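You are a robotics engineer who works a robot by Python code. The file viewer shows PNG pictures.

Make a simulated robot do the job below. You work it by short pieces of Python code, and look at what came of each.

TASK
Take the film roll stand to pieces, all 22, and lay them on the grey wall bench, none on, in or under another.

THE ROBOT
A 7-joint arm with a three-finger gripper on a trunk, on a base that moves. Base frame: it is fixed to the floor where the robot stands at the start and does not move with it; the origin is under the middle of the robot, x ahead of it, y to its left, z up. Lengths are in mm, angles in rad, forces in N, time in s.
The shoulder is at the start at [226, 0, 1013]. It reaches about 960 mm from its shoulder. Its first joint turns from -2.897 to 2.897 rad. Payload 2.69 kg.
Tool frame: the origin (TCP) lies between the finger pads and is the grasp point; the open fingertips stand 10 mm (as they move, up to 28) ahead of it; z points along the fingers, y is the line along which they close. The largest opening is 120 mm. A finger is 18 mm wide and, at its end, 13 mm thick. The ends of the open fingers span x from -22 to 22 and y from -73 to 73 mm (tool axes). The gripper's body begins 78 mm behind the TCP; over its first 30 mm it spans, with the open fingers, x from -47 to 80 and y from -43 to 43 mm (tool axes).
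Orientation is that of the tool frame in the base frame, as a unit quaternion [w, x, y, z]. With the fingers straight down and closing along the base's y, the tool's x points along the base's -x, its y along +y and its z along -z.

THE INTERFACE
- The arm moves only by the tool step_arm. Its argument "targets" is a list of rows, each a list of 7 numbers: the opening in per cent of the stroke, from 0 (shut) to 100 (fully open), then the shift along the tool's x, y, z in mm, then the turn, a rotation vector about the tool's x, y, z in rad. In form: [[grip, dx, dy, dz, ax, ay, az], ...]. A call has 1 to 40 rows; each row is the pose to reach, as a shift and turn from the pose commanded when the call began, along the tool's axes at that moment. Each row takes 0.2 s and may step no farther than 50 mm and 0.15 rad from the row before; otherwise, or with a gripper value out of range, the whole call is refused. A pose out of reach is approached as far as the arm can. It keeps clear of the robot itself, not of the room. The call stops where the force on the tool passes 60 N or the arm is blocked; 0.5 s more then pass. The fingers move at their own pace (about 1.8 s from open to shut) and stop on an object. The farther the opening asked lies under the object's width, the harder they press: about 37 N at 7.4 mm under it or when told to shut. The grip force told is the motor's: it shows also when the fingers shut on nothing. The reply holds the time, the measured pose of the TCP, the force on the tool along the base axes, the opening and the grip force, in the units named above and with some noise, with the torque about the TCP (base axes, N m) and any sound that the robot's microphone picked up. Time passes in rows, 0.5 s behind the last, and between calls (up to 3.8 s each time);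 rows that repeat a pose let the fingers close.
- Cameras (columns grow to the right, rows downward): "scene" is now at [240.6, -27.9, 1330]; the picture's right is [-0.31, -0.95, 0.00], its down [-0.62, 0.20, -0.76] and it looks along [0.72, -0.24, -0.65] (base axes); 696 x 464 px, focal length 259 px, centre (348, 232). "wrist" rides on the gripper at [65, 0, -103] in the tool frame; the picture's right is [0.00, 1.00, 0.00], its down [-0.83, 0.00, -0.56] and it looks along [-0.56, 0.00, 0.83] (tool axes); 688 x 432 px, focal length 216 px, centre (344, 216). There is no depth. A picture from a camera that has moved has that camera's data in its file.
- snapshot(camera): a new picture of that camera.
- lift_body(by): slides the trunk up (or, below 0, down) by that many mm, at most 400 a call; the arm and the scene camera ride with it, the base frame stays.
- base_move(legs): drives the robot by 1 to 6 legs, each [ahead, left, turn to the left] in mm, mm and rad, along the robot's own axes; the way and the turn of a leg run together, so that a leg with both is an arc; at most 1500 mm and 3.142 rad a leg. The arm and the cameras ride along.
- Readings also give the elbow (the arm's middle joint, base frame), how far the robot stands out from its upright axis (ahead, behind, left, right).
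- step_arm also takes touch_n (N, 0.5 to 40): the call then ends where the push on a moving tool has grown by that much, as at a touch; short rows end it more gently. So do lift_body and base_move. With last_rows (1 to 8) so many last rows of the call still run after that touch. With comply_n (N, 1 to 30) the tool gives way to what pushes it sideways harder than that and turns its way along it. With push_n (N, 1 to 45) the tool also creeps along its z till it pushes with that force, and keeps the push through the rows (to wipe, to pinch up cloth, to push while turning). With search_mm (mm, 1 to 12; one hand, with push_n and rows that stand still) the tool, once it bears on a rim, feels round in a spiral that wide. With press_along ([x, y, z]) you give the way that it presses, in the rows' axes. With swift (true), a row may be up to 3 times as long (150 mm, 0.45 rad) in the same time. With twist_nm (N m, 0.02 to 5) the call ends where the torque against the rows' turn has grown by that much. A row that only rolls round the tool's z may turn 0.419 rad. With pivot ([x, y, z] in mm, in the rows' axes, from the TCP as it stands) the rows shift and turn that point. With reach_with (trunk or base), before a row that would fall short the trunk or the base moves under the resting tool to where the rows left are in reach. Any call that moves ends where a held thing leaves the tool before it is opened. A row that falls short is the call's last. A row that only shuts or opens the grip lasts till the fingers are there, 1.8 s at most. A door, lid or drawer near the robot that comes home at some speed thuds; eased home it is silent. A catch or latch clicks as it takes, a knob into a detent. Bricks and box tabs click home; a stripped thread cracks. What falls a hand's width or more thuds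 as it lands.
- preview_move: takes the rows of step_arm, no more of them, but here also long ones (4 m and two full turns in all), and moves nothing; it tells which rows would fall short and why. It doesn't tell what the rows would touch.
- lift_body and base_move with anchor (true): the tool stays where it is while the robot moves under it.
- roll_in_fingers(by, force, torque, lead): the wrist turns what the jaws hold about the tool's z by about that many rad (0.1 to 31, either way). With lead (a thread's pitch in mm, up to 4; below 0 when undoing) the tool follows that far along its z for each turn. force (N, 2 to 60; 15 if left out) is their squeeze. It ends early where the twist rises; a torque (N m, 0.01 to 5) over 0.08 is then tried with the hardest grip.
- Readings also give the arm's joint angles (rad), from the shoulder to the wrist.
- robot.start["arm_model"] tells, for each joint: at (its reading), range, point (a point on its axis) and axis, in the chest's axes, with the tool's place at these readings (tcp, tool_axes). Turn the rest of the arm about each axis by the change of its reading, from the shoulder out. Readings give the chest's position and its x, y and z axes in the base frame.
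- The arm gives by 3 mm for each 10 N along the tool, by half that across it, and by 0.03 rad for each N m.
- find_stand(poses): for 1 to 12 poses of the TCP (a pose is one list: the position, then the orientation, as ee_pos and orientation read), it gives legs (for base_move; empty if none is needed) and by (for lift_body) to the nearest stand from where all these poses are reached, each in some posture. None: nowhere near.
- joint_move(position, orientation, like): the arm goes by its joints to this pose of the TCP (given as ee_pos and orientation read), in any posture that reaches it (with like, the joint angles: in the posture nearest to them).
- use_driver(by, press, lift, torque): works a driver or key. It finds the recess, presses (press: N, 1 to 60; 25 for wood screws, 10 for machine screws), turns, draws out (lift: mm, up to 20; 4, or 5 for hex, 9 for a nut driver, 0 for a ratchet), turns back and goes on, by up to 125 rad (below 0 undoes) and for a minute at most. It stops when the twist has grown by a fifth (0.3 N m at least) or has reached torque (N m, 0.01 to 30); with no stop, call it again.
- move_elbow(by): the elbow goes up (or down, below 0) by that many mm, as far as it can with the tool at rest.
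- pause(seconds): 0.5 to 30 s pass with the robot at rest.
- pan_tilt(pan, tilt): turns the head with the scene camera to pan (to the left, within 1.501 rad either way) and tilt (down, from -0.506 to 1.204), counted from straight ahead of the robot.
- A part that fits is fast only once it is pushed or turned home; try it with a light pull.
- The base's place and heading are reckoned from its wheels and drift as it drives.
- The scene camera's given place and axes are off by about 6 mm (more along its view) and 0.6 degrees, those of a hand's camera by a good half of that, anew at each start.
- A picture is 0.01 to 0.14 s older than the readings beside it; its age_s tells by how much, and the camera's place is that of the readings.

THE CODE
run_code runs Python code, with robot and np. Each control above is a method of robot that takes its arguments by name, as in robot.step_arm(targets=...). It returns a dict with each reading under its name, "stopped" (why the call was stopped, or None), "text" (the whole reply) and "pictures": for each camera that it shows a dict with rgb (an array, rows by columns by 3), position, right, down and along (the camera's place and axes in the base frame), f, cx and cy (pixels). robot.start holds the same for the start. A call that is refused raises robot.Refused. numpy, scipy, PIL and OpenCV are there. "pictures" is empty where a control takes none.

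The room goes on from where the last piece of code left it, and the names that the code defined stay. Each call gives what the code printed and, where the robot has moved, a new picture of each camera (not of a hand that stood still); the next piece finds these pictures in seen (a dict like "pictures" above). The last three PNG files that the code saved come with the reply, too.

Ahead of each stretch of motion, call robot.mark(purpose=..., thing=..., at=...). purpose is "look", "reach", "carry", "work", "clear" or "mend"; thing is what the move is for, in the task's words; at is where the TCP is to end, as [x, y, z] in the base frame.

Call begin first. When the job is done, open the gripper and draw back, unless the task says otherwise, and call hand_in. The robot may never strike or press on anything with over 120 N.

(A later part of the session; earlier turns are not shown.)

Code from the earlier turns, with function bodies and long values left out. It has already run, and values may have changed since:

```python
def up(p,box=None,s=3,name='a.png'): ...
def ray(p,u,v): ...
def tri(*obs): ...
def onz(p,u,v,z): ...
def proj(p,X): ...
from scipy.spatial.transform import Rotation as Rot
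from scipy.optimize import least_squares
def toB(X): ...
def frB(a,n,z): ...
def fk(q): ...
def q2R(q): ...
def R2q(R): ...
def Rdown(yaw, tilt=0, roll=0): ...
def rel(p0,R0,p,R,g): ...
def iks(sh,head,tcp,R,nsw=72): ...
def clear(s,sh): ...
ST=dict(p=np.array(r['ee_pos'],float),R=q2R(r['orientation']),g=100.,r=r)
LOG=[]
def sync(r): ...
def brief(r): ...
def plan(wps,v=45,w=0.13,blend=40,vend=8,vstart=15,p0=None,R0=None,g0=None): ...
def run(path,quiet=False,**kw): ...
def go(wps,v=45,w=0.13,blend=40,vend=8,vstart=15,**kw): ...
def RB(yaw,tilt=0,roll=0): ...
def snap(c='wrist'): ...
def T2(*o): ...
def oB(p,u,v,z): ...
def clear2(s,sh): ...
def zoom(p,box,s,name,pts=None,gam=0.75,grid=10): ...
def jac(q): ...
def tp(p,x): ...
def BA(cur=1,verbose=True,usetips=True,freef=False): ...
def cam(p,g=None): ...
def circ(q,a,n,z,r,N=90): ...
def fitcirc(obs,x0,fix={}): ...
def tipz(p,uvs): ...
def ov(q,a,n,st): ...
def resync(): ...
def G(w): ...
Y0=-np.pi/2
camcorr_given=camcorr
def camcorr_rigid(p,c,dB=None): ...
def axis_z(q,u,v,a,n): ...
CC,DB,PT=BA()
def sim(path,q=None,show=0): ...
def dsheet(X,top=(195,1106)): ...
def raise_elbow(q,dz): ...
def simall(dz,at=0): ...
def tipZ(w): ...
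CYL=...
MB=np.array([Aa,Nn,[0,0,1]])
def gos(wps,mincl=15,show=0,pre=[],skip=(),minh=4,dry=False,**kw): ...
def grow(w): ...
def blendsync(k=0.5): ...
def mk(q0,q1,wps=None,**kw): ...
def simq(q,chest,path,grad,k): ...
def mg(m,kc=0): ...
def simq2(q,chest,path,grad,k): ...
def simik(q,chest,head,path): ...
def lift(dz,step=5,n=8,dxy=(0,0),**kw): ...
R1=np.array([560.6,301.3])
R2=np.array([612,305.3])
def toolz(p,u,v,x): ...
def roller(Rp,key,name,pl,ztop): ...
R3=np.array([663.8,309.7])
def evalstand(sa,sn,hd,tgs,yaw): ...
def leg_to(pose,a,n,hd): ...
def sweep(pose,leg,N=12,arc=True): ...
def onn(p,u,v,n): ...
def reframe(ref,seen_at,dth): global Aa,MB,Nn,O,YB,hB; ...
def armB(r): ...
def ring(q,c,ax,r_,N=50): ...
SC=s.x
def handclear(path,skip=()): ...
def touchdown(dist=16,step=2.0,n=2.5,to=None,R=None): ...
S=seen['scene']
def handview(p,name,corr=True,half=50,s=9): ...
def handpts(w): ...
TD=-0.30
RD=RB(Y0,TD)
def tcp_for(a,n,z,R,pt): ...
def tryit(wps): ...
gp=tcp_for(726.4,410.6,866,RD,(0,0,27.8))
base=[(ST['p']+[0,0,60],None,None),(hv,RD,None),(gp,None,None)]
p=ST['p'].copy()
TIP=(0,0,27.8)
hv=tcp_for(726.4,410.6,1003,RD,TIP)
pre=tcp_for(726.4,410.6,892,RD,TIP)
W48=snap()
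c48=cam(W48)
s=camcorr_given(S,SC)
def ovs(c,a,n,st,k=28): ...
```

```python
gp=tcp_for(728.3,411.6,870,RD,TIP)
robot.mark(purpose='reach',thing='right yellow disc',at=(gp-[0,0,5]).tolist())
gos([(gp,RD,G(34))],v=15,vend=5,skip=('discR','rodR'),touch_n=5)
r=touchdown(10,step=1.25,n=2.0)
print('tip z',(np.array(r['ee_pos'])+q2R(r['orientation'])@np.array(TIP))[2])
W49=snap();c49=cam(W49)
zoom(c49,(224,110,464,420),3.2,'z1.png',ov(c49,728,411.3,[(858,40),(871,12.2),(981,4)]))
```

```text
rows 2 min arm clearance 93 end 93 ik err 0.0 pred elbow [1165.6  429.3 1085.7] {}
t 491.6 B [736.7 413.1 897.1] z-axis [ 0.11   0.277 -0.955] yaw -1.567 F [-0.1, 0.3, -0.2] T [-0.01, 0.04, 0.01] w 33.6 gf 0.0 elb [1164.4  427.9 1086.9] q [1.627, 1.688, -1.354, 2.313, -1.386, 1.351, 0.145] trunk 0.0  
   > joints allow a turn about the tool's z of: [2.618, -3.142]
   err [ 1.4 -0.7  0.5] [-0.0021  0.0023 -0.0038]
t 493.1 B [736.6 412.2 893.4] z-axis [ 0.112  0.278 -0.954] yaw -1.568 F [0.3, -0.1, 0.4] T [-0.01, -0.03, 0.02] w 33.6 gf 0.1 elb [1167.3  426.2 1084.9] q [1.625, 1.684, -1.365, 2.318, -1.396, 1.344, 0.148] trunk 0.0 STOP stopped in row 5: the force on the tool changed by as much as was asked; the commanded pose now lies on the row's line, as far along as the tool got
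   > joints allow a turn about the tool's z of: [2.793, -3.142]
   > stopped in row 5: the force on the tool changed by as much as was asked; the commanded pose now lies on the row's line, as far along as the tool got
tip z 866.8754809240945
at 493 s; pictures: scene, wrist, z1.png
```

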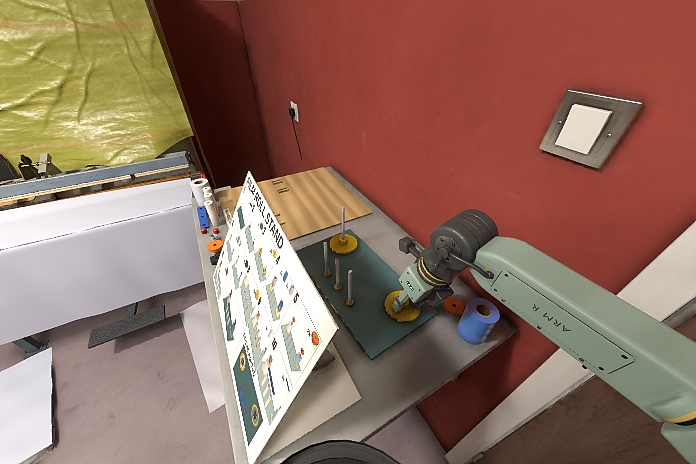

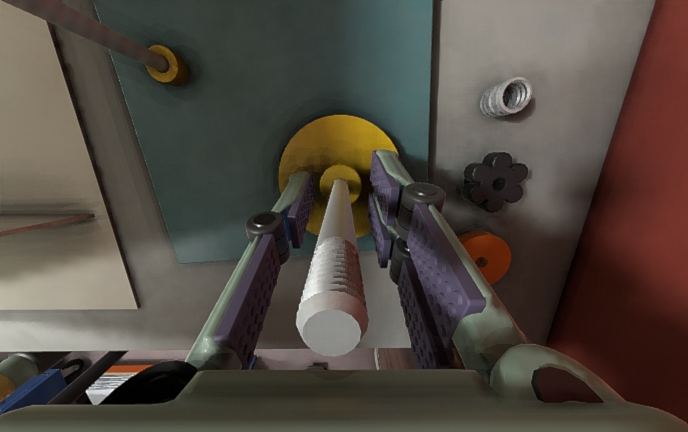

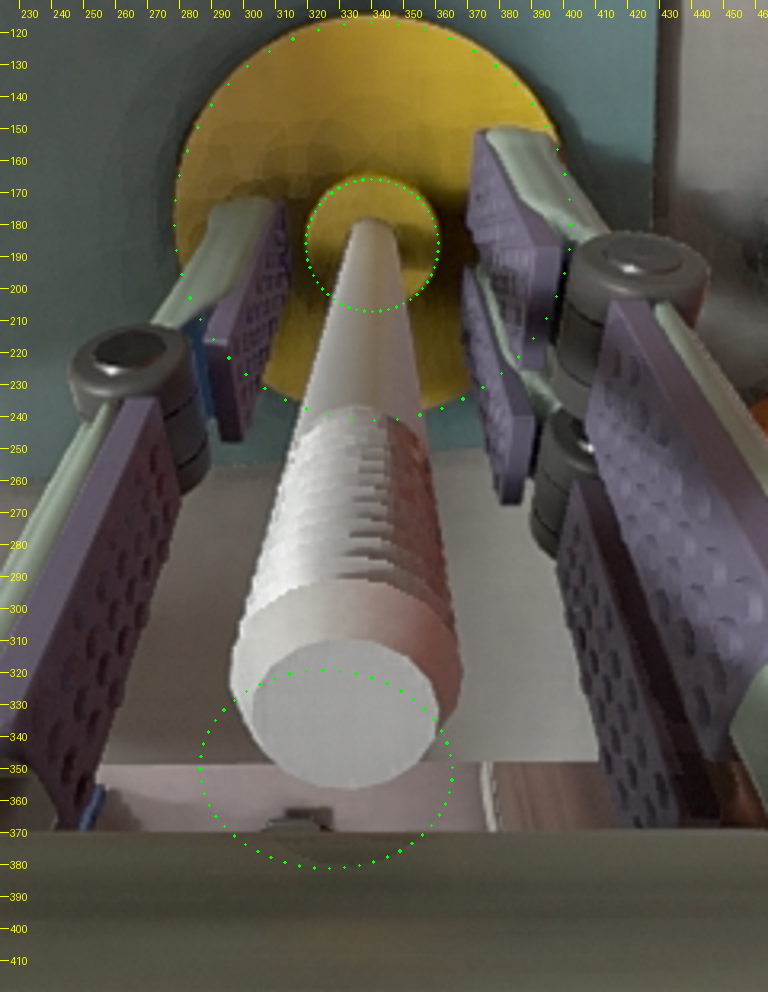

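```python
print('CC',np.round(CC,4),'camera in tool',(W49['R'].T@(c49['position']-W49['tcp'])).round(1))
ST['p']=ST['p']+np.array([0,0,0.3])
r=run(grow(16.5));ST['hold']=25
zg=ST['p'][2]
robot.mark(purpose='carry',thing='right yellow disc',at=tcp_for(834,422,852,RD,TIP).tolist())
r=lift(25,step=4,n=9)
W50=snap();c50=cam(W50)
zoom(c50,(224,90,464,400),3.2,'z1.png')
```

```text
CC [ 1.34150e+00 -6.07000e-01  1.32869e+01  4.10000e-03 -1.90000e-03
  3.60000e-03 -0.00000e+00] camera in tool [ 58.1   1.3 -91.6]
t 494.3 B [736.5 412.  893.4] z-axis [ 0.112  0.278 -0.954] yaw -1.568 F [-0.3, 0.8, 0.3] T [0.01, 0.01, 0.04] w 23.9 gf 29.0 elb [1167.3  426.2 1084.9] q [1.625, 1.684, -1.365, 2.318, -1.396, 1.344, 0.15] trunk 0.0  
   > mean force: [-0.02, 0.26, 0.28]
   > joints allow a turn about the tool's z of: [2.793, -3.142]
   err [ 0.4 -0.1 -0.3] [-0.0034  0.0041 -0.0023]
t 496.1 B [735.6 411.7 917.8] z-axis [ 0.108  0.278 -0.954] yaw -1.567 F [-2.6, 1.4, -0.6] T [0.04, 0.03, 0.07] w 23.9 gf 28.5 elb [1164.3  429.  1094.8] q [1.621, 1.71, -1.304, 2.293, -1.332, 1.375, 0.141] trunk 0.0  
   > joints allow a turn about the tool's z of: [2.094, -3.142]
   err [ 0.5  0.8 -0.9] [-0.0004  0.0034 -0.0035]
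at 496 s; pictures: scene, wrist, z1.png
```

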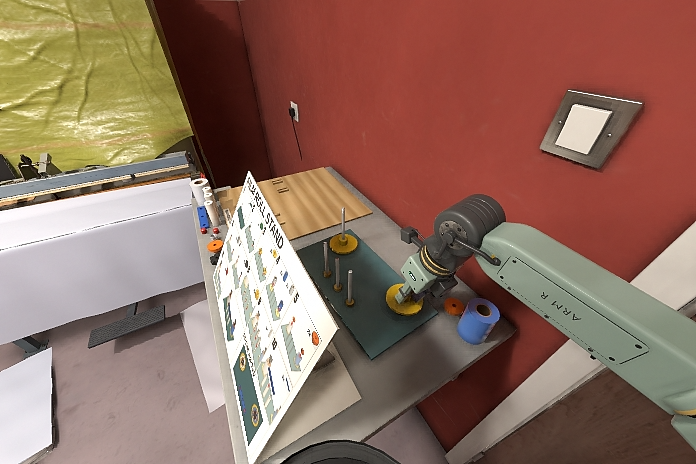

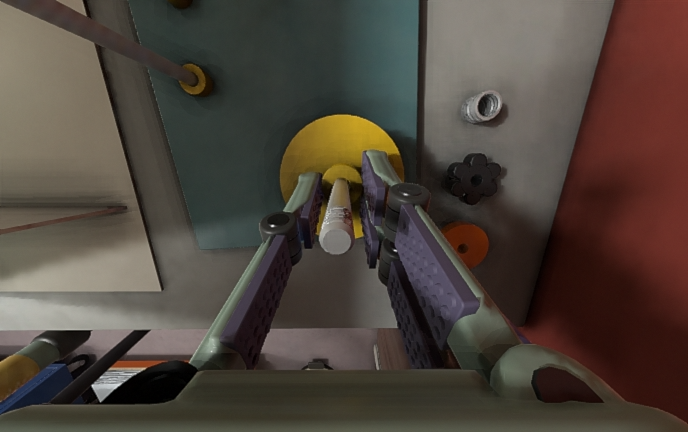

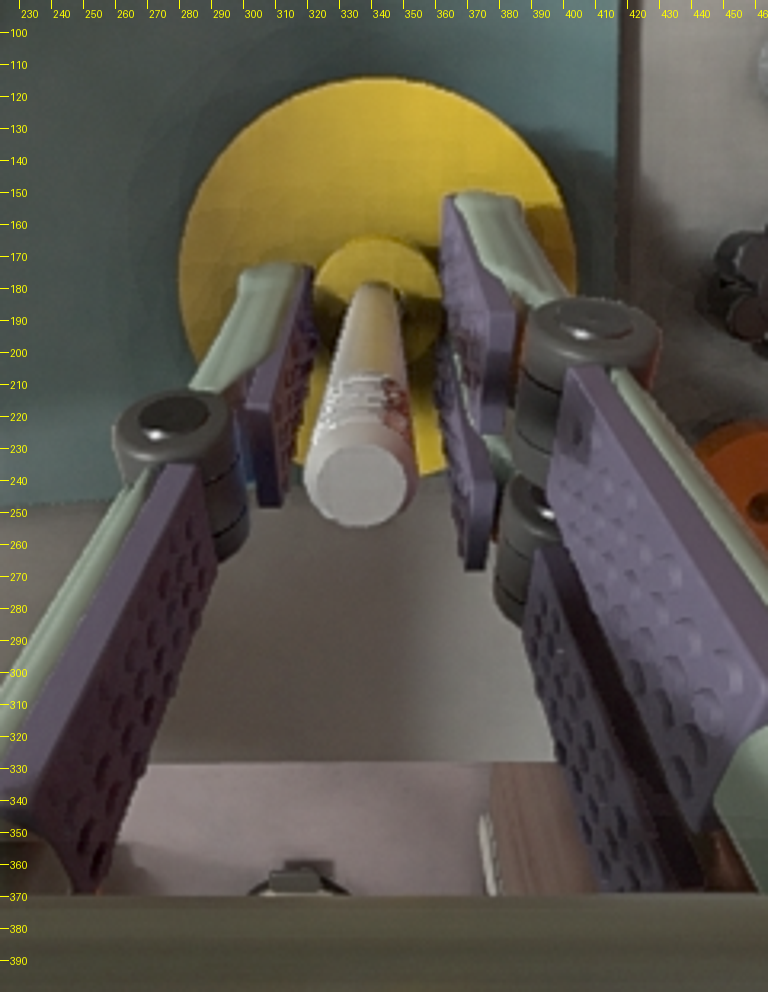

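```python
r=lift(112,step=5,n=9,dxy=(0,-0.8))
if not r['stopped']:
    p=ST['p'].copy();dst=tcp_for(832,420,864,RD,TIP)
    CYL.pop('discR')
    gos([(p+[0,0,8],None,None),(tcp_for(832,420,1008,RD,TIP),None,None),(dst,None,None)],blend=[8,45,0],v=[20,35,30],vend=6)
    W51=snap();c51=cam(W51);S51=snap('scene')
    zoom(c51,(200,0,500,300),3.2,'z1.png')
    zoom(S51,(370,270,470,370),9,'z2.png')
```

```text
t 501.1 B [ 736.2  412.3 1032.6] z-axis [ 0.11   0.277 -0.955] yaw -1.567 F [0.4, -0.2, -0.2] T [-0.02, 0.02, 0.0] w 23.9 gf 28.6 elb [1152.5  420.7 1148.9] q [1.595, 1.84, -1.058, 2.138, -1.093, 1.531, 0.112] trunk 0.0  
   > joints allow a turn about the tool's z of: [0.698, -3.142]
   err [ 1.5 -0.3  1.9] [-0.0021  0.0023 -0.0038]
rows 10 min arm clearance 96 end 96 ik err 0.0 pred elbow [1253.5  362.8 1018.5] {'rollR': 22}
t 503.5 B [841.  420.6 889. ] z-axis [ 0.11   0.277 -0.955] yaw -1.567 F [0.3, -0.5, -0.4] T [0.02, 0.0, -0.04] w 23.9 gf 29.1 elb [1257.1  361.2 1026.7] q [1.937, 1.511, -1.283, 2.419, -1.374, 1.503, -0.072] trunk 0.0  
   > joints allow a turn about the tool's z of: [3.142, -2.967]
   err [ 0.3 -1.  -1.6] [-0.0021  0.0023 -0.0038]
at 503 s; pictures: scene, wrist, z1.png, z2.png
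```

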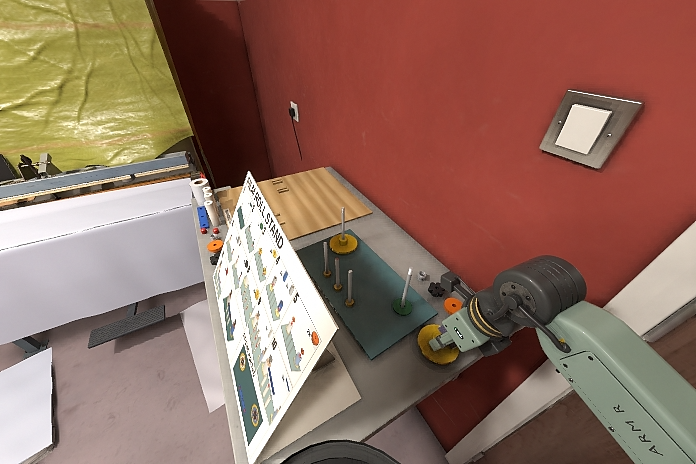

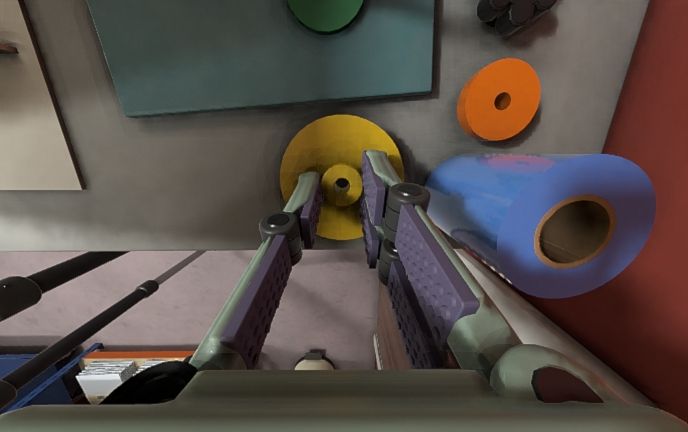

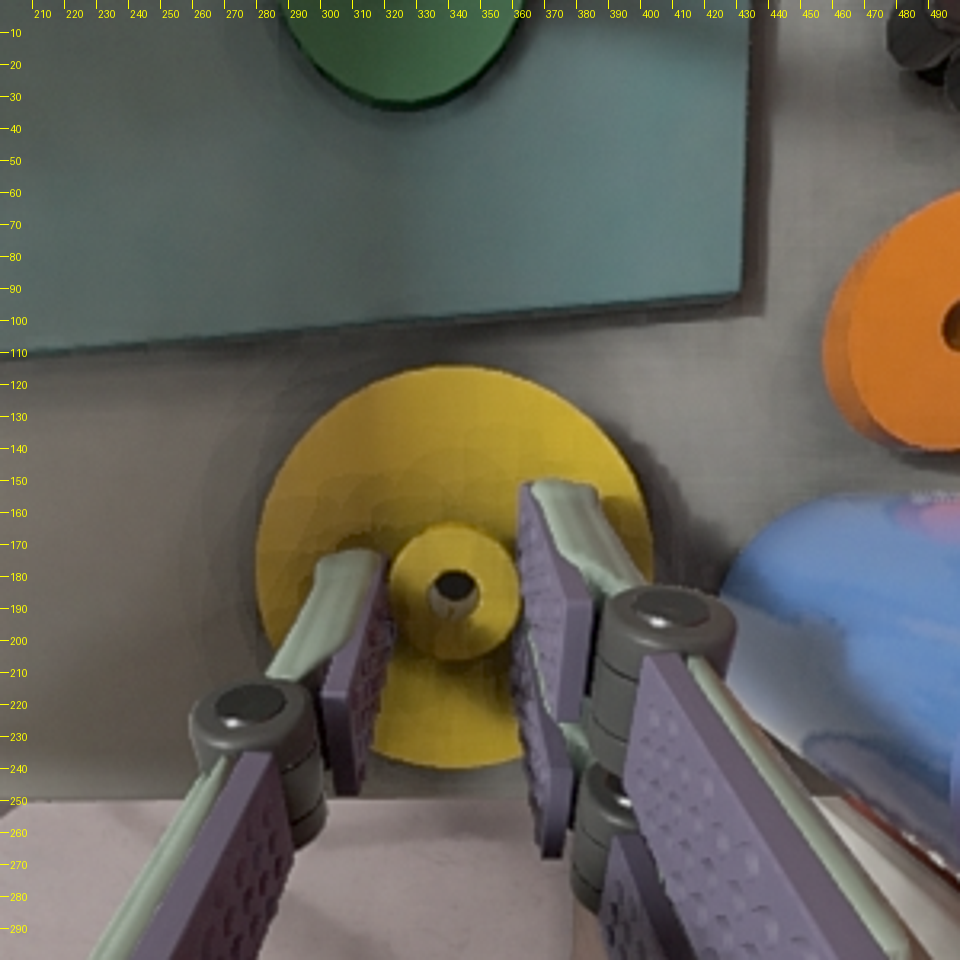

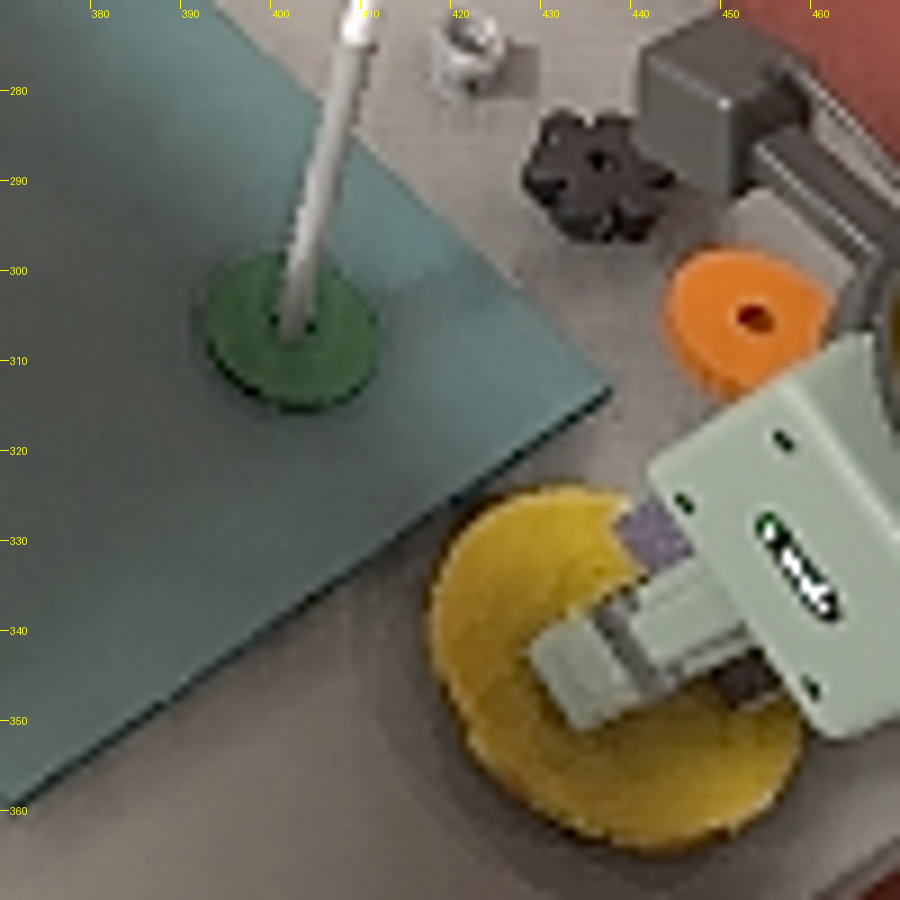

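```python
r=touchdown(22,step=2,n=2.5,to=(839.5,420))
print('tip z',(np.array(r['ee_pos'])+q2R(r['orientation'])@np.array(TIP))[2], 'drop',zg-r['ee_pos'][2])
W52=snap();c52=cam(W52)
zoom(c51,(280,0,370,45),11,'z1.png',ovs(c51,728,411.3,[(855,21),(851,21)],60),grid=5,gam=0.55)
zoom(c52,(280,0,370,45),11,'z2.png',ovs(c52,728,411.3,[(855,21),(851,21)],60),grid=5,gam=0.55)
zoom(c52,(300,80,450,125),7,'z3.png',grid=5,gam=0.55)
```

```text
t 505.6 B [841.  421.3 879.4] z-axis [ 0.11   0.277 -0.955] yaw -1.567 F [0.5, 0.1, 0.0] T [0.04, 0.01, 0.0] w 23.9 gf 29.8 elb [1257.6  360.7 1018.2] q [1.943, 1.499, -1.312, 2.426, -1.403, 1.492, -0.073] trunk 0.0 STOP stopped in row 8: the force on the tool changed by as much as was asked; the commanded pose now lies on the row's line, as far along as the tool got
   > joints allow a turn about the tool's z of: [3.142, -2.967]
   > stopped in row 8: the force on the tool changed by as much as was asked; the commanded pose now lies on the row's line, as far along as the tool got
tip z 852.8604258245327 drop 14.299999999999955
at 506 s; pictures: scene, wrist, z1.png, z2.png, z3.png
```

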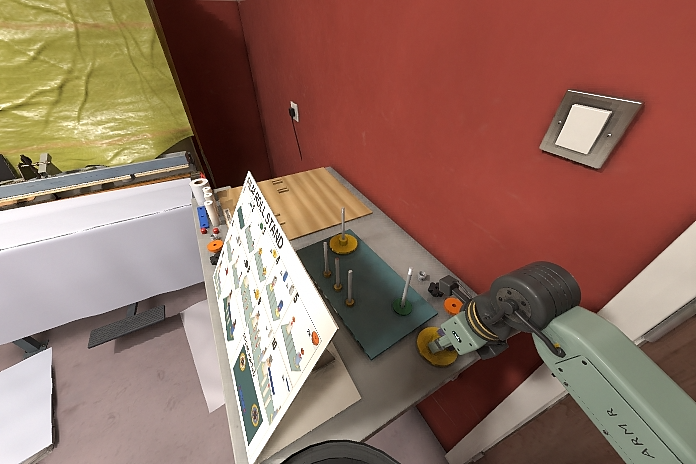

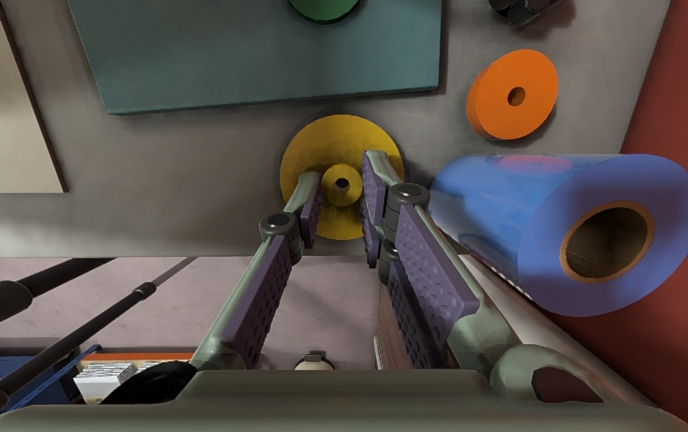

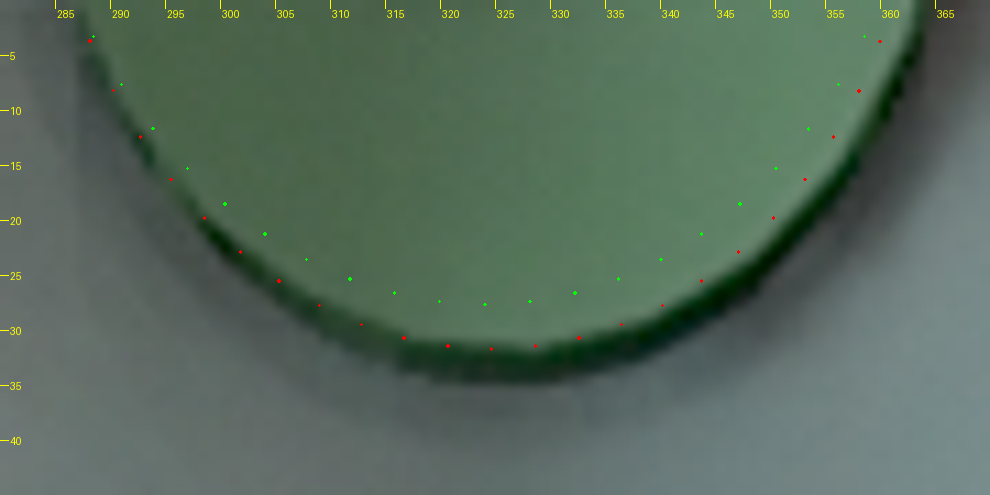

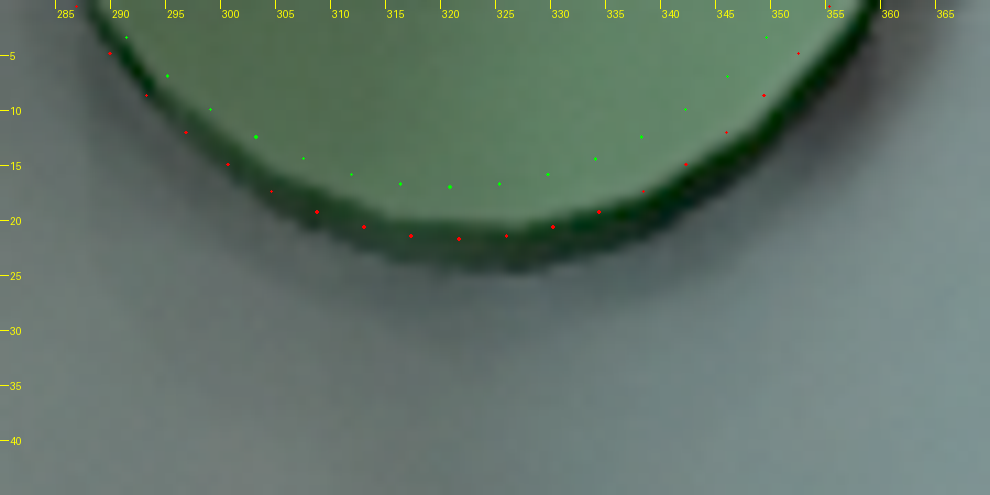

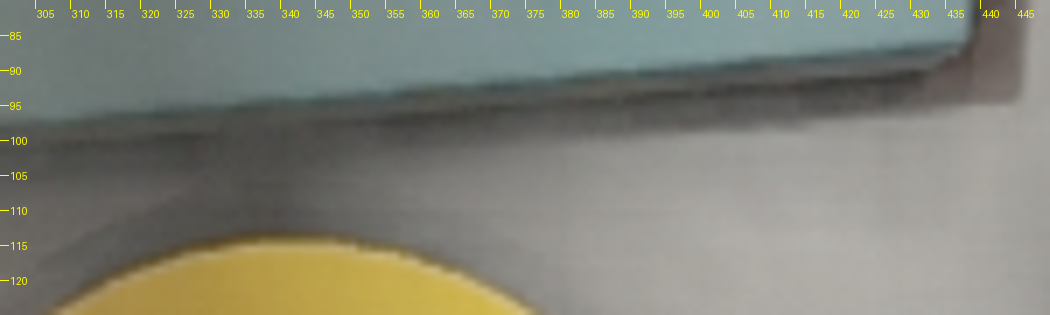

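```python
RP=RB(Y0,-0.433,0.1)
if RP[2,1]<0: RP=RB(Y0,-0.433,-0.1)
upv=RP[2];print('up in tool',upv.round(3))
def corners(w): 
    t=tipZ(w);return {'dbl in':(-22,w/2,t),'dbl out':(-22,w/2+13,t),'sgl in':(-9,-w/2,t),'sgl out':(-9,-w/2-13,t)}
ref=upv@np.array(corners(44)['dbl in'])
for w in (54,52,44): print(w,{k:round(float(upv@np.array(v)-ref),2) for k,v in corners(w).items()})
X0=-16.0
zc_=(ref+2-upv[0]*X0)/upv[2];PADP=np.array([X0,0,zc_]);print('pad centre in tool',PADP.round(1),'rod top',(PADP+upv*128).round(1))
for cx,cz in ((22,-78),(28,-84)):
    t=(cz-PADP[2])/upv[2];print('rod surface to edge',cx,cz,round(((PADP+upv*t)[0]-cx)*np.cos(0.433)-4,1))
hv=tcp_for(728,411.3,1003,RP,PADP);pre=tcp_for(728,411.3,872,RP,PADP)
base=[(ST['p']+[0,0,60],None,None),(hv,RP,None),(pre,None,None)]
tryit(base)
for pl in [(632,510),(572,508),(480,391),(836,330)]:
    print(pl);tryit(base+[(hv,None,None),(tcp_for(*pl,1000,RP,PADP),None,None),(tcp_for(*pl,843,RP,PADP),None,None)])
```

```text
up in tool [ 0.42   0.091 -0.903]
54 {'dbl in': 1.16, 'dbl out': 2.34, 'sgl in': 1.72, 'sgl out': 0.54}
52 {'dbl in': 0.85, 'dbl out': 2.03, 'sgl in': 1.59, 'sgl out': 0.42}
44 {'dbl in': 0.0, 'dbl out': 1.18, 'sgl in': 1.47, 'sgl out': 0.29}
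pad centre in tool [-16.    0.   25.6] rod top [ 37.7  11.6 -90. ]
rod surface to edge 22 -78 5.2
rod surface to edge 28 -84 2.3
  cl 96 err 0.0 q [ 1.65  1.61 -1.33  2.41 -1.56  1.31  0.24] E [1177.5  425.2 1058.3]
(632, 510)
  cl 57 err 0.0 q [ 1.38  1.6  -1.46  1.99 -1.63  1.24  0.09] E [1086.   465.8 1050.7]
(572, 508)
  cl 46 err 0.0 q [ 1.21  1.63 -1.49  1.86 -1.63  1.21  0.13] E [1027.4  476.6 1062.6]
(480, 391)
  cl 55 err 0.0 q [ 0.92  1.75 -1.58  1.87 -1.68  1.16  0.47] E [ 920.9  467.8 1099.8]
(836, 330)
  cl 96 err 84.2 q [ 2.07  1.33 -1.28  2.57 -1.54  1.48  0.15] E [1279.9  317.8  962.1]
at 506 s; pictures: none, as the robot has not moved
```

```python
sg=1 if RB(Y0,-0.445,0.1)[2,1]>0 else -1
RP=RB(Y0,-0.445,0.1*sg);upv=RP[2];ref=upv@np.array(corners(44)['dbl in'])
X0=-15.5;PADP=np.array([X0,0,(ref+2-upv[0]*X0)/upv[2]]);print(PADP,(PADP+upv*128).round(1))
p=ST['p'].copy()
robot.mark(purpose='clear',thing='right yellow disc',at=(p+[0,0,40]).tolist())
ST['hold']=0
run(grow(36))
CYL['discR']=(830,420,40,846);CYL['bossR']=(830,420,12,860)
hv=tcp_for(728,411.5,1003,RP,PADP);pre=tcp_for(728,411.5,871,RP,PADP)
robot.mark(purpose='reach',thing='right green pad',at=pre.tolist())
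gos([(p+[0,0,45],None,None),(tcp_for(775,414,1003,RP,PADP),RP,G(53)),(hv,None,None),(pre,None,None)],blend=[22,35,22,0],v=[25,45,35,30],vend=6,skip=('discR','bossR'),minh=2)
blendsync()
W53=snap();c53=cam(W53)
zoom(c53,(254,130,434,400),3.6,'z1.png',ovs(c53,728,411.5,[(855.4,22),(979,3.3)],50))
```

```text
[-15.5          0.          25.90115186] [ 39.6  11.5 -89.1]
t 506.4 B [840.4 420.7 878.5] z-axis [ 0.11   0.277 -0.955] yaw -1.567 F [-0.2, -0.2, 0.8] T [0.02, 0.01, 0.01] w 35.9 gf 0.0 elb [1257.6  360.7 1018.2] q [1.943, 1.499, -1.314, 2.423, -1.403, 1.492, -0.077] trunk 0.0  
   > mean force: [0.27, -0.23, 0.14]
   > joints allow a turn about the tool's z of: [3.142, -2.967]
   err [ 0.3 -1.  -0.9] [-0.0021  0.0023 -0.0038]
rows 12 min arm clearance 96 end 96 ik err 0.0 pred elbow [1181.3  423.  1056.2] {'rodR': 9, 'rollR': 17}
t 509.3 B [725.  409.5 902.8] z-axis [ 0.245  0.362 -0.899] yaw -1.565 F [-0.9, -0.6, 0.1] T [-0.02, -0.02, 0.01] w 53.3 gf 0.0 elb [1183.3  423.4 1063.2] q [1.674, 1.623, -1.33, 2.416, -1.545, 1.276, 0.23] trunk 0.0  
   > joints allow a turn about the tool's z of: [2.793, -3.142]
   err [ 0.5 -0.1  1.9] [ 0.0024 -0.0026 -0.0056]
at 509 s; pictures: scene, wrist, z1.png
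```

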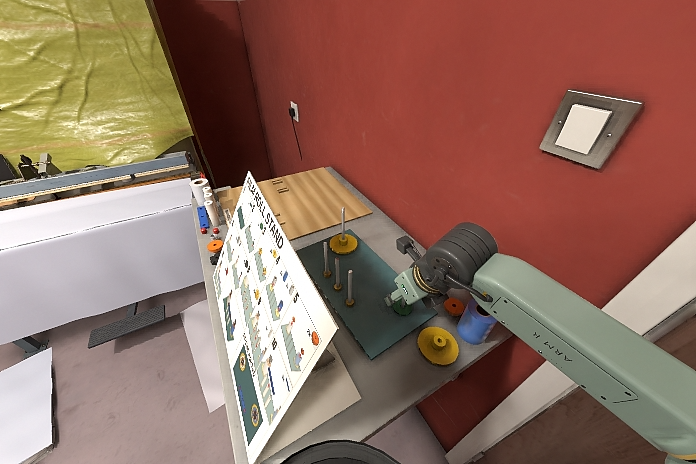

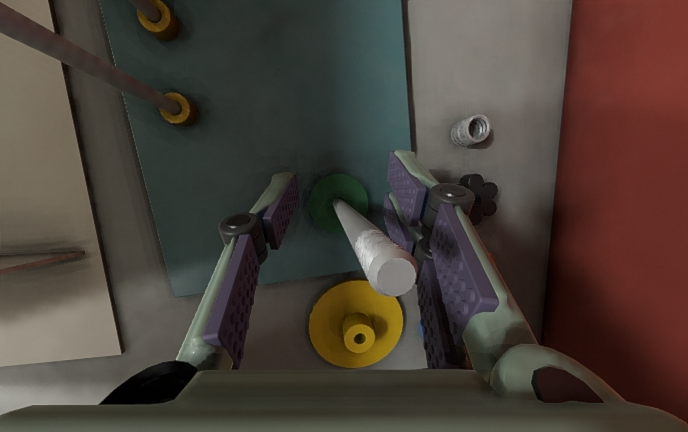

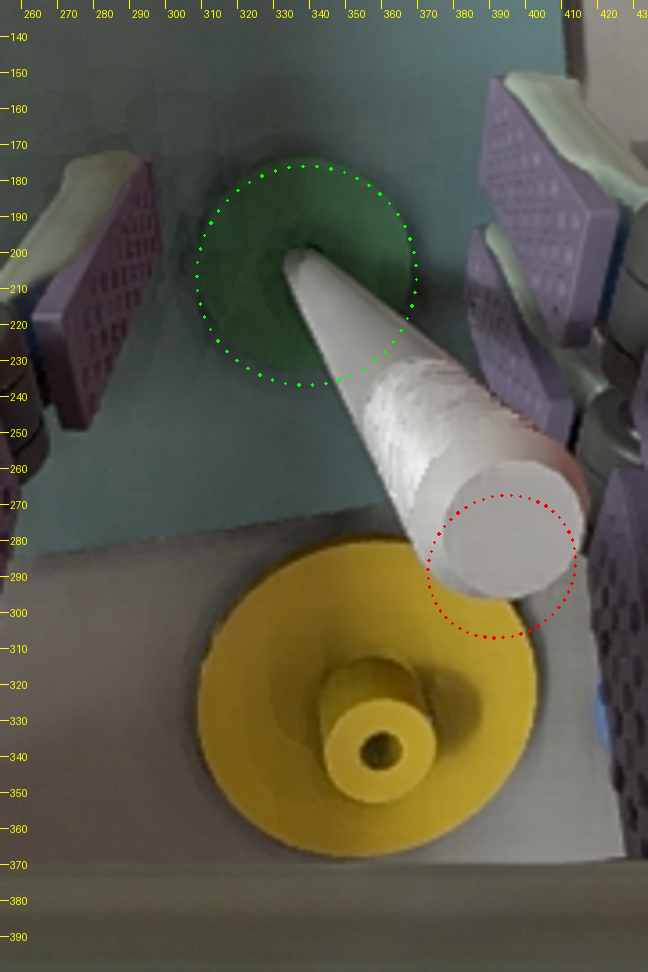

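```python
gp=tcp_for(726.4,411.6,857.5,RP,PADP)
robot.mark(purpose='reach',thing='right green pad',at=(gp-[0,0,4]).tolist())
r=gos([(gp,RP,G(52))],v=8,vend=4,skip=('rodR',),touch_n=4)
if not r['stopped']: r=touchdown(10,step=1.0,n=2.0)
Rm=q2R(r['orientation']);print('pad point',toB(np.array(r['ee_pos'])+Rm@PADP).round(1),{k:round(float((np.array(r['ee_pos'])+Rm@np.array(v))[2]),1) for k,v in corners(52).items()})
W54=snap();c54=cam(W54)
zoom(c54,(284,150,404,270),8,'z1.png',ovs(c54,726.4,411.5,[(855.4,22)],50))
```

```text
rows 2 min arm clearance 96 end 96 ik err 0.0 pred elbow [1181.6  422.8 1056.5] {}
t 510.3 B [725.  410.5 887.7] z-axis [ 0.245  0.362 -0.899] yaw -1.565 F [0.7, 0.0, 0.1] T [-0.02, -0.02, -0.02] w 53.3 gf 0.0 elb [1183.7  422.5 1056.7] q [1.674, 1.607, -1.375, 2.421, -1.588, 1.258, 0.234] trunk 0.0  
   > joints allow a turn about the tool's z of: [2.793, -3.142]
   err [ 0.9 -2.   0.3] [ 0.0024 -0.0026 -0.0056]
t 512.1 B [724.1 410.5 882.8] z-axis [ 0.245  0.362 -0.899] yaw -1.565 F [0.3, -0.1, 0.5] T [-0.03, 0.02, -0.01] w 53.3 gf 0.1 elb [1181.3  420.7 1052.8] q [1.672, 1.602, -1.391, 2.424, -1.606, 1.251, 0.237] trunk 0.0 STOP stopped in row 7: the force on the tool changed by as much as was asked; the commanded pose now lies on the row's line, as far along as the tool got
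   > joints allow a turn about the tool's z of: [2.793, -3.142]
   > stopped in row 7: the force on the tool changed by as much as was asked; the commanded pose now lies on the row's line, as far along as the tool got
pad point [727.  413.1 852.9] {'dbl in': 851.7, 'dbl out': 852.9, 'sgl in': 852.6, 'sgl out': 851.4}
at 512 s; pictures: scene, wrist, z1.png
```

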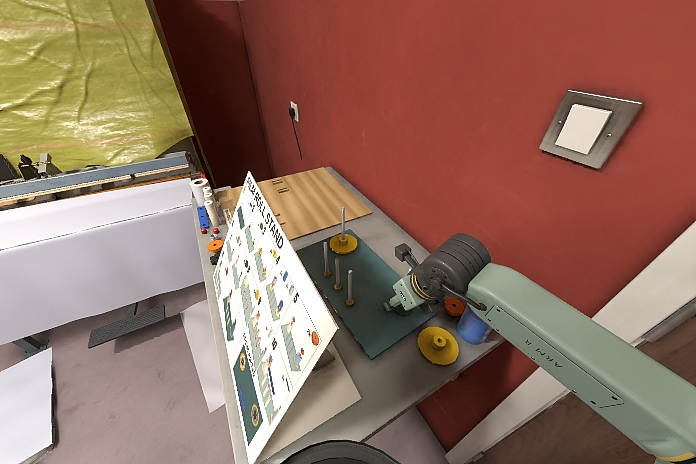

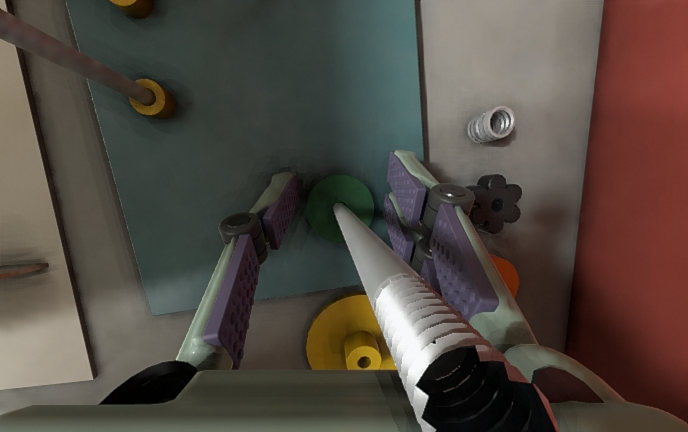

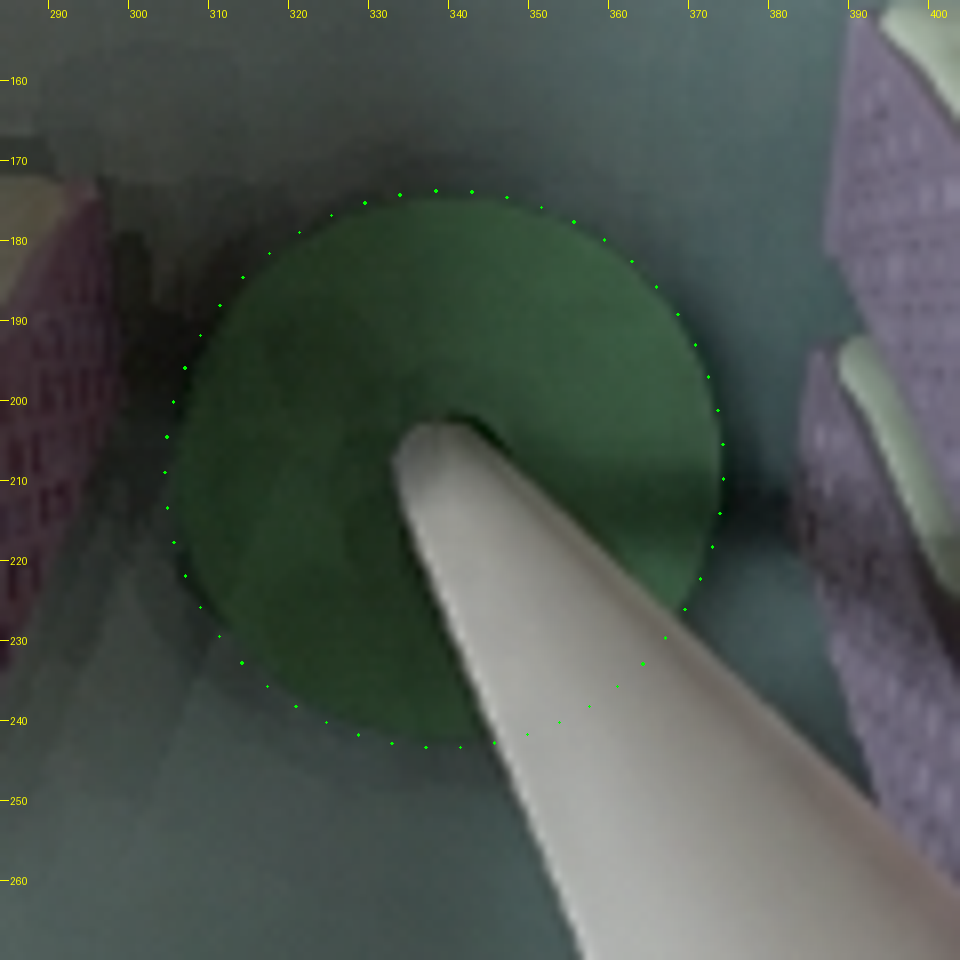

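```python
r=run(grow(37.5));ST['hold']=44
zg=ST['p'][2]
robot.mark(purpose='carry',thing='right green pad',at=tcp_for(630,510,843,RP,PADP).tolist())
r=lift(24,step=4,n=7)
W55=snap();c55=cam(W55)
zoom(c55,(284,150,404,270),8,'z1.png',ovs(c55,726.4,411.5,[(879.4,21.6)],50))
```

```text
t 512.9 B [725.  409.9 883.1] z-axis [ 0.252  0.36  -0.898] yaw -1.575 F [-0.8, -1.1, 2.7] T [-0.05, -0.04, -0.01] w 40.1 gf 9.2 elb [1180.2  424.3 1054.8] q [1.672, 1.606, -1.389, 2.426, -1.609, 1.253, 0.25] trunk 0.0  
   > mean force: [0.26, 0.09, 1.23]
   > joints allow a turn about the tool's z of: [2.793, -3.142]
   err [ 0.3 -1.7  0.3] [-0.0054 -0.0015  0.0035]
t 514.8 B [724.8 408.9 906.2] z-axis [ 0.248  0.359 -0.9  ] yaw -1.574 F [-1.0, 0.0, 0.2] T [0.04, 0.02, -0.04] w 37.0 gf 0.4 elb [1183.2  420.  1067.3] q [1.67, 1.63, -1.323, 2.416, -1.539, 1.278, 0.244] trunk 0.0 STOP stopped in row 6: the held thing left the tool; the commanded pose is now the measured one
   > joints allow a turn about the tool's z of: [2.793, -3.142]
   > stopped in row 6: the held thing left the tool; the commanded pose is now the measured one
at 515 s; pictures: scene, wrist, z1.png
```

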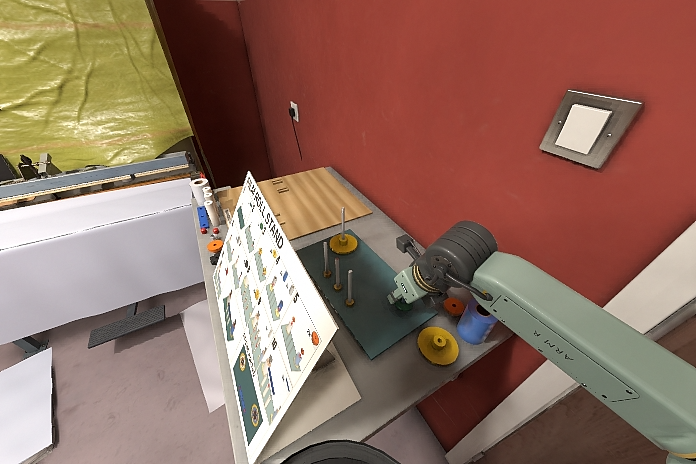

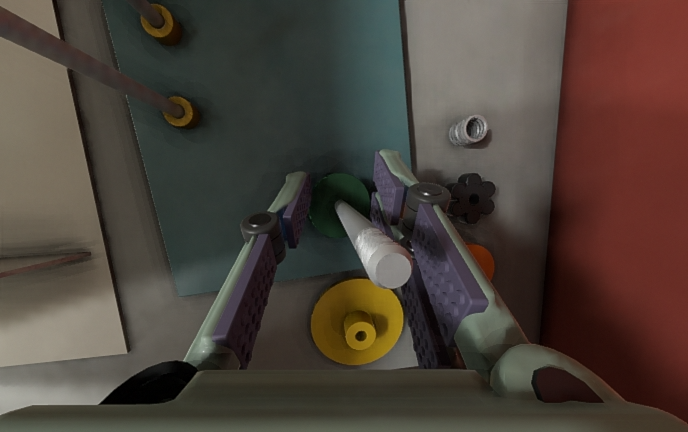

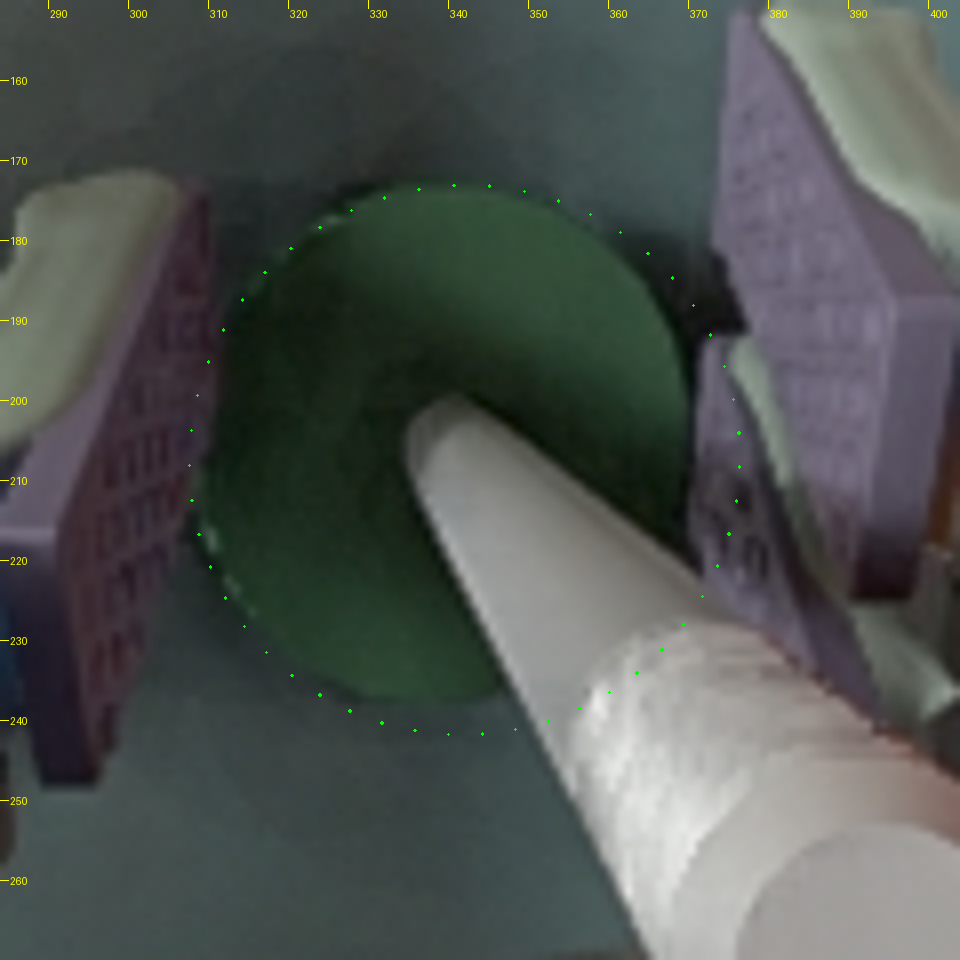

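```python
W56=snap();c56=cam(W56);S56=snap('scene');s56=camcorr_given(S56,SC)
zoom(c56,(284,150,404,270),8,'z1.png',ovs(c56,726.4,411.5,[(855.4,21.6),(867,21.6)],50),gam=0.55)
zoom(S56,(378,280,428,330),18,'z2.png',ovs(s56,727.5,411,[(854,21.6)]),grid=5,gam=0.55)
print(LOG[-2]);print(LOG[-1])
```

```text
clock: 512.9
ee_pos: [814.4, -489.5, 883.1]
orientation: [-0.082, 0.811, 0.539, 0.21]
wrist_force: [-0.8, -1.1, 2.7]
mean force: [0.26, 0.09, 1.23]
torque: [-0.05, -0.04, -0.01]
gripper_width: 40.1
gripper_force: 9.2
joint angles: [1.672, 1.606, -1.389, 2.426, -1.609, 1.253, 0.25]
elbow: [663.2, -919.1, 1054.8]
joints allow a turn about the tool's z of: [2.793, -3.142]
trunk travel left (down, up): [-613.0, 0.0]
robot x, y, heading: [265.9, -761.3, 0.636]
stands out: [649.0, 306.0, 306.0, 430.0]
chest position: [366.5, -688.4, 1037.1]
chest axes: [[0.8047, 0.5937, 0.0001], [-0.5937, 0.8047, 0.0], [-0.0001, -0.0001, 1.0]]
head pan, tilt: [0.052, 0.698]
clock: 514.8
ee_pos: [813.6, -489.0, 906.2]
orientation: [-0.083, 0.811, 0.54, 0.208]
wrist_force: [-1.0, 0.0, 0.2]
torque: [0.04, 0.02, -0.04]
gripper_width: 37.0
gripper_force: 0.4
joint angles: [1.67, 1.63, -1.323, 2.416, -1.539, 1.278, 0.244]
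elbow: [658.0, -920.4, 1067.3]
joints allow a turn about the tool's z of: [2.793, -3.142]
trunk travel left (down, up): [-613.0, 0.0]
robot x, y, heading: [265.9, -761.3, 0.636]
stands out: [647.0, 306.0, 306.0, 430.0]
chest position: [366.6, -688.4, 1037.1]
chest axes: [[0.8047, 0.5936, 0.0], [-0.5936, 0.8047, 0.0], [0.0, 0.0, 1.0]]
head pan, tilt: [0.052, 0.698]
stopped in row 6: the held thing left the tool; the commanded pose is now the measured one
at 515 s; pictures: z1.png, z2.png
```

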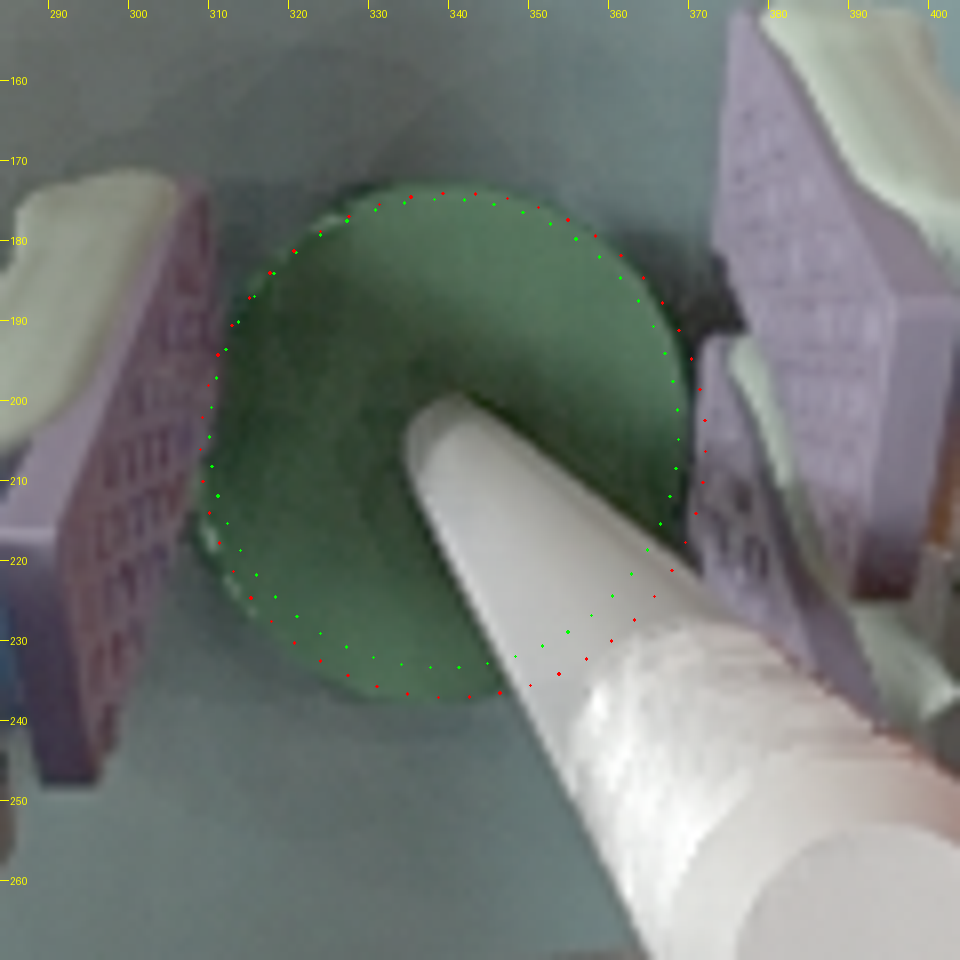

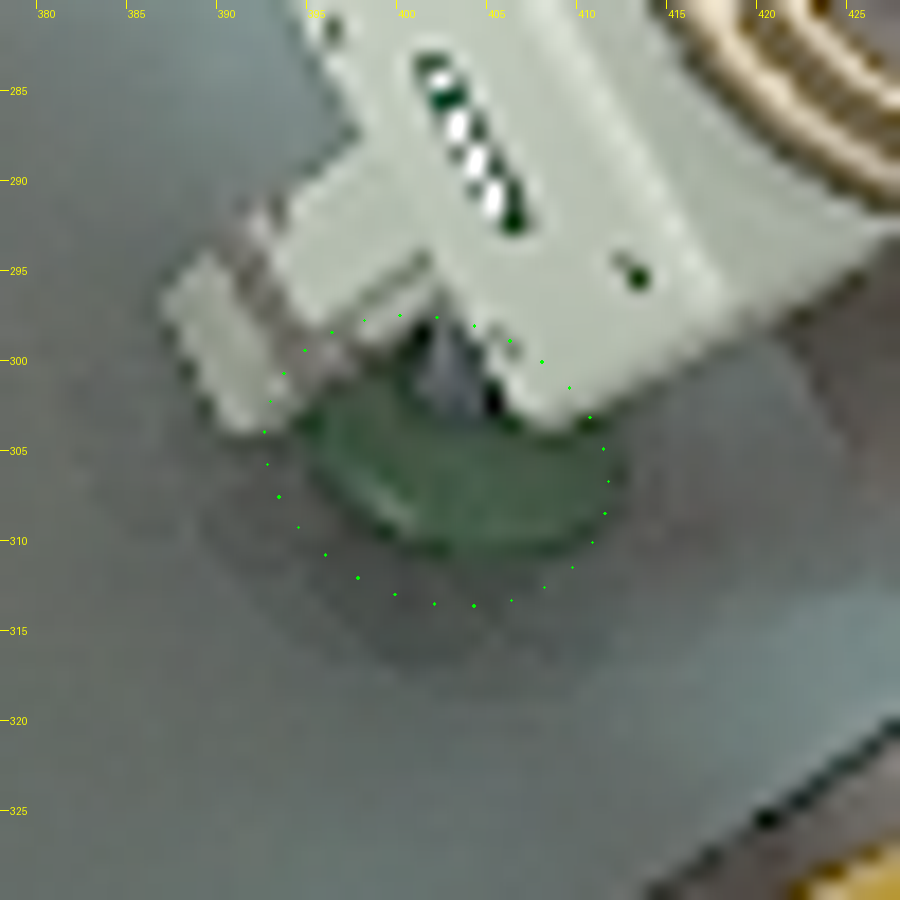

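```python
def padcirc(x,r_=21.6,k=360):
    a,n,z,ta,tn=x;t=np.linspace(0,2*np.pi,k,endpoint=False)
    Rr_=Rot.from_rotvec([tn,-ta,0]).as_matrix()   # ta: slope along a, tn: slope along n
    Pb=np.array([a,n,z])+(Rr_@np.array([r_*np.cos(t),r_*np.sin(t),0*t])).T
    return np.array([frB(*q) for q in Pb])
def prj(c,X):
    d=X-c['position'];z=d@c['along'];return np.stack([c['cx']+c['f']*(d@c['right'])/z,c['cy']+c['f']*(d@c['down'])/z],1)
wp=np.array([(340,172.8),(332,174),(355,176.3),(365,186),(369.5,197),(315,186),(309.3,212),(315,226.5),(325,234.7),(338,237.6),(346,237)])
sp=np.array([(400,308.8),(397,306.2),(405,310),(410,309.3),(412.5,306),(395.2,303.5)])
def resid(x):
    X=padcirc(x);A_=prj(c56,X);B_=prj(s56,X)
    return np.r_[[np.linalg.norm(A_-q,axis=1).min() for q in wp],[np.linalg.norm(B_-q+[0.3,0.3],axis=1).min() for q in sp],(x[0]-726.4)/1.5,(x[1]-411.5)/1.5]
for x0_ in ([726.4,411.5,865,0,-0.3],[726.4,411.5,865,0.2,0],[726.4,411.5,862,0,0]):
    o=least_squares(resid,x0_,diff_step=None,x_scale=[1,1,1,.05,.05]);print(o.x.round(2),o.cost.round(2))
o=least_squares(resid,[726.4,411.5,865,0,-0.3],x_scale=[1,1,1,.05,.05]);X=padcirc(o.x,k=60);print('top face z range',X[:,2].min().round(1),X[:,2].max().round(1))
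zoom(c56,(284,150,404,270),8,'z1.png',[tuple(q) for q in prj(c56,X)],gam=0.55)
r=ST['r'];Rm=q2R(r['orientation']);print({k:toB(np.array(r['ee_pos'])+Rm@np.array(v)).round(1) for k,v in corners(37).items()})
```

```text
[ 7.2613e+02  4.1096e+02  8.6910e+02 -5.0000e-02 -1.4000e-01] 2.71
[ 7.2612e+02  4.1099e+02  8.6904e+02 -4.0000e-02 -1.3000e-01] 2.71
[ 7.2607e+02  4.1105e+02  8.6884e+02 -3.0000e-02 -1.4000e-01] 2.73
top face z range 866.0 872.2
{'dbl in': array([733.8, 430.1, 873.6]), 'dbl out': array([734.4, 443. , 874.8]), 'sgl in': array([720.3, 393.3, 875.8]), 'sgl out': array([719.7, 380.4, 874.7])}
at 515 s; pictures: z1.png
```

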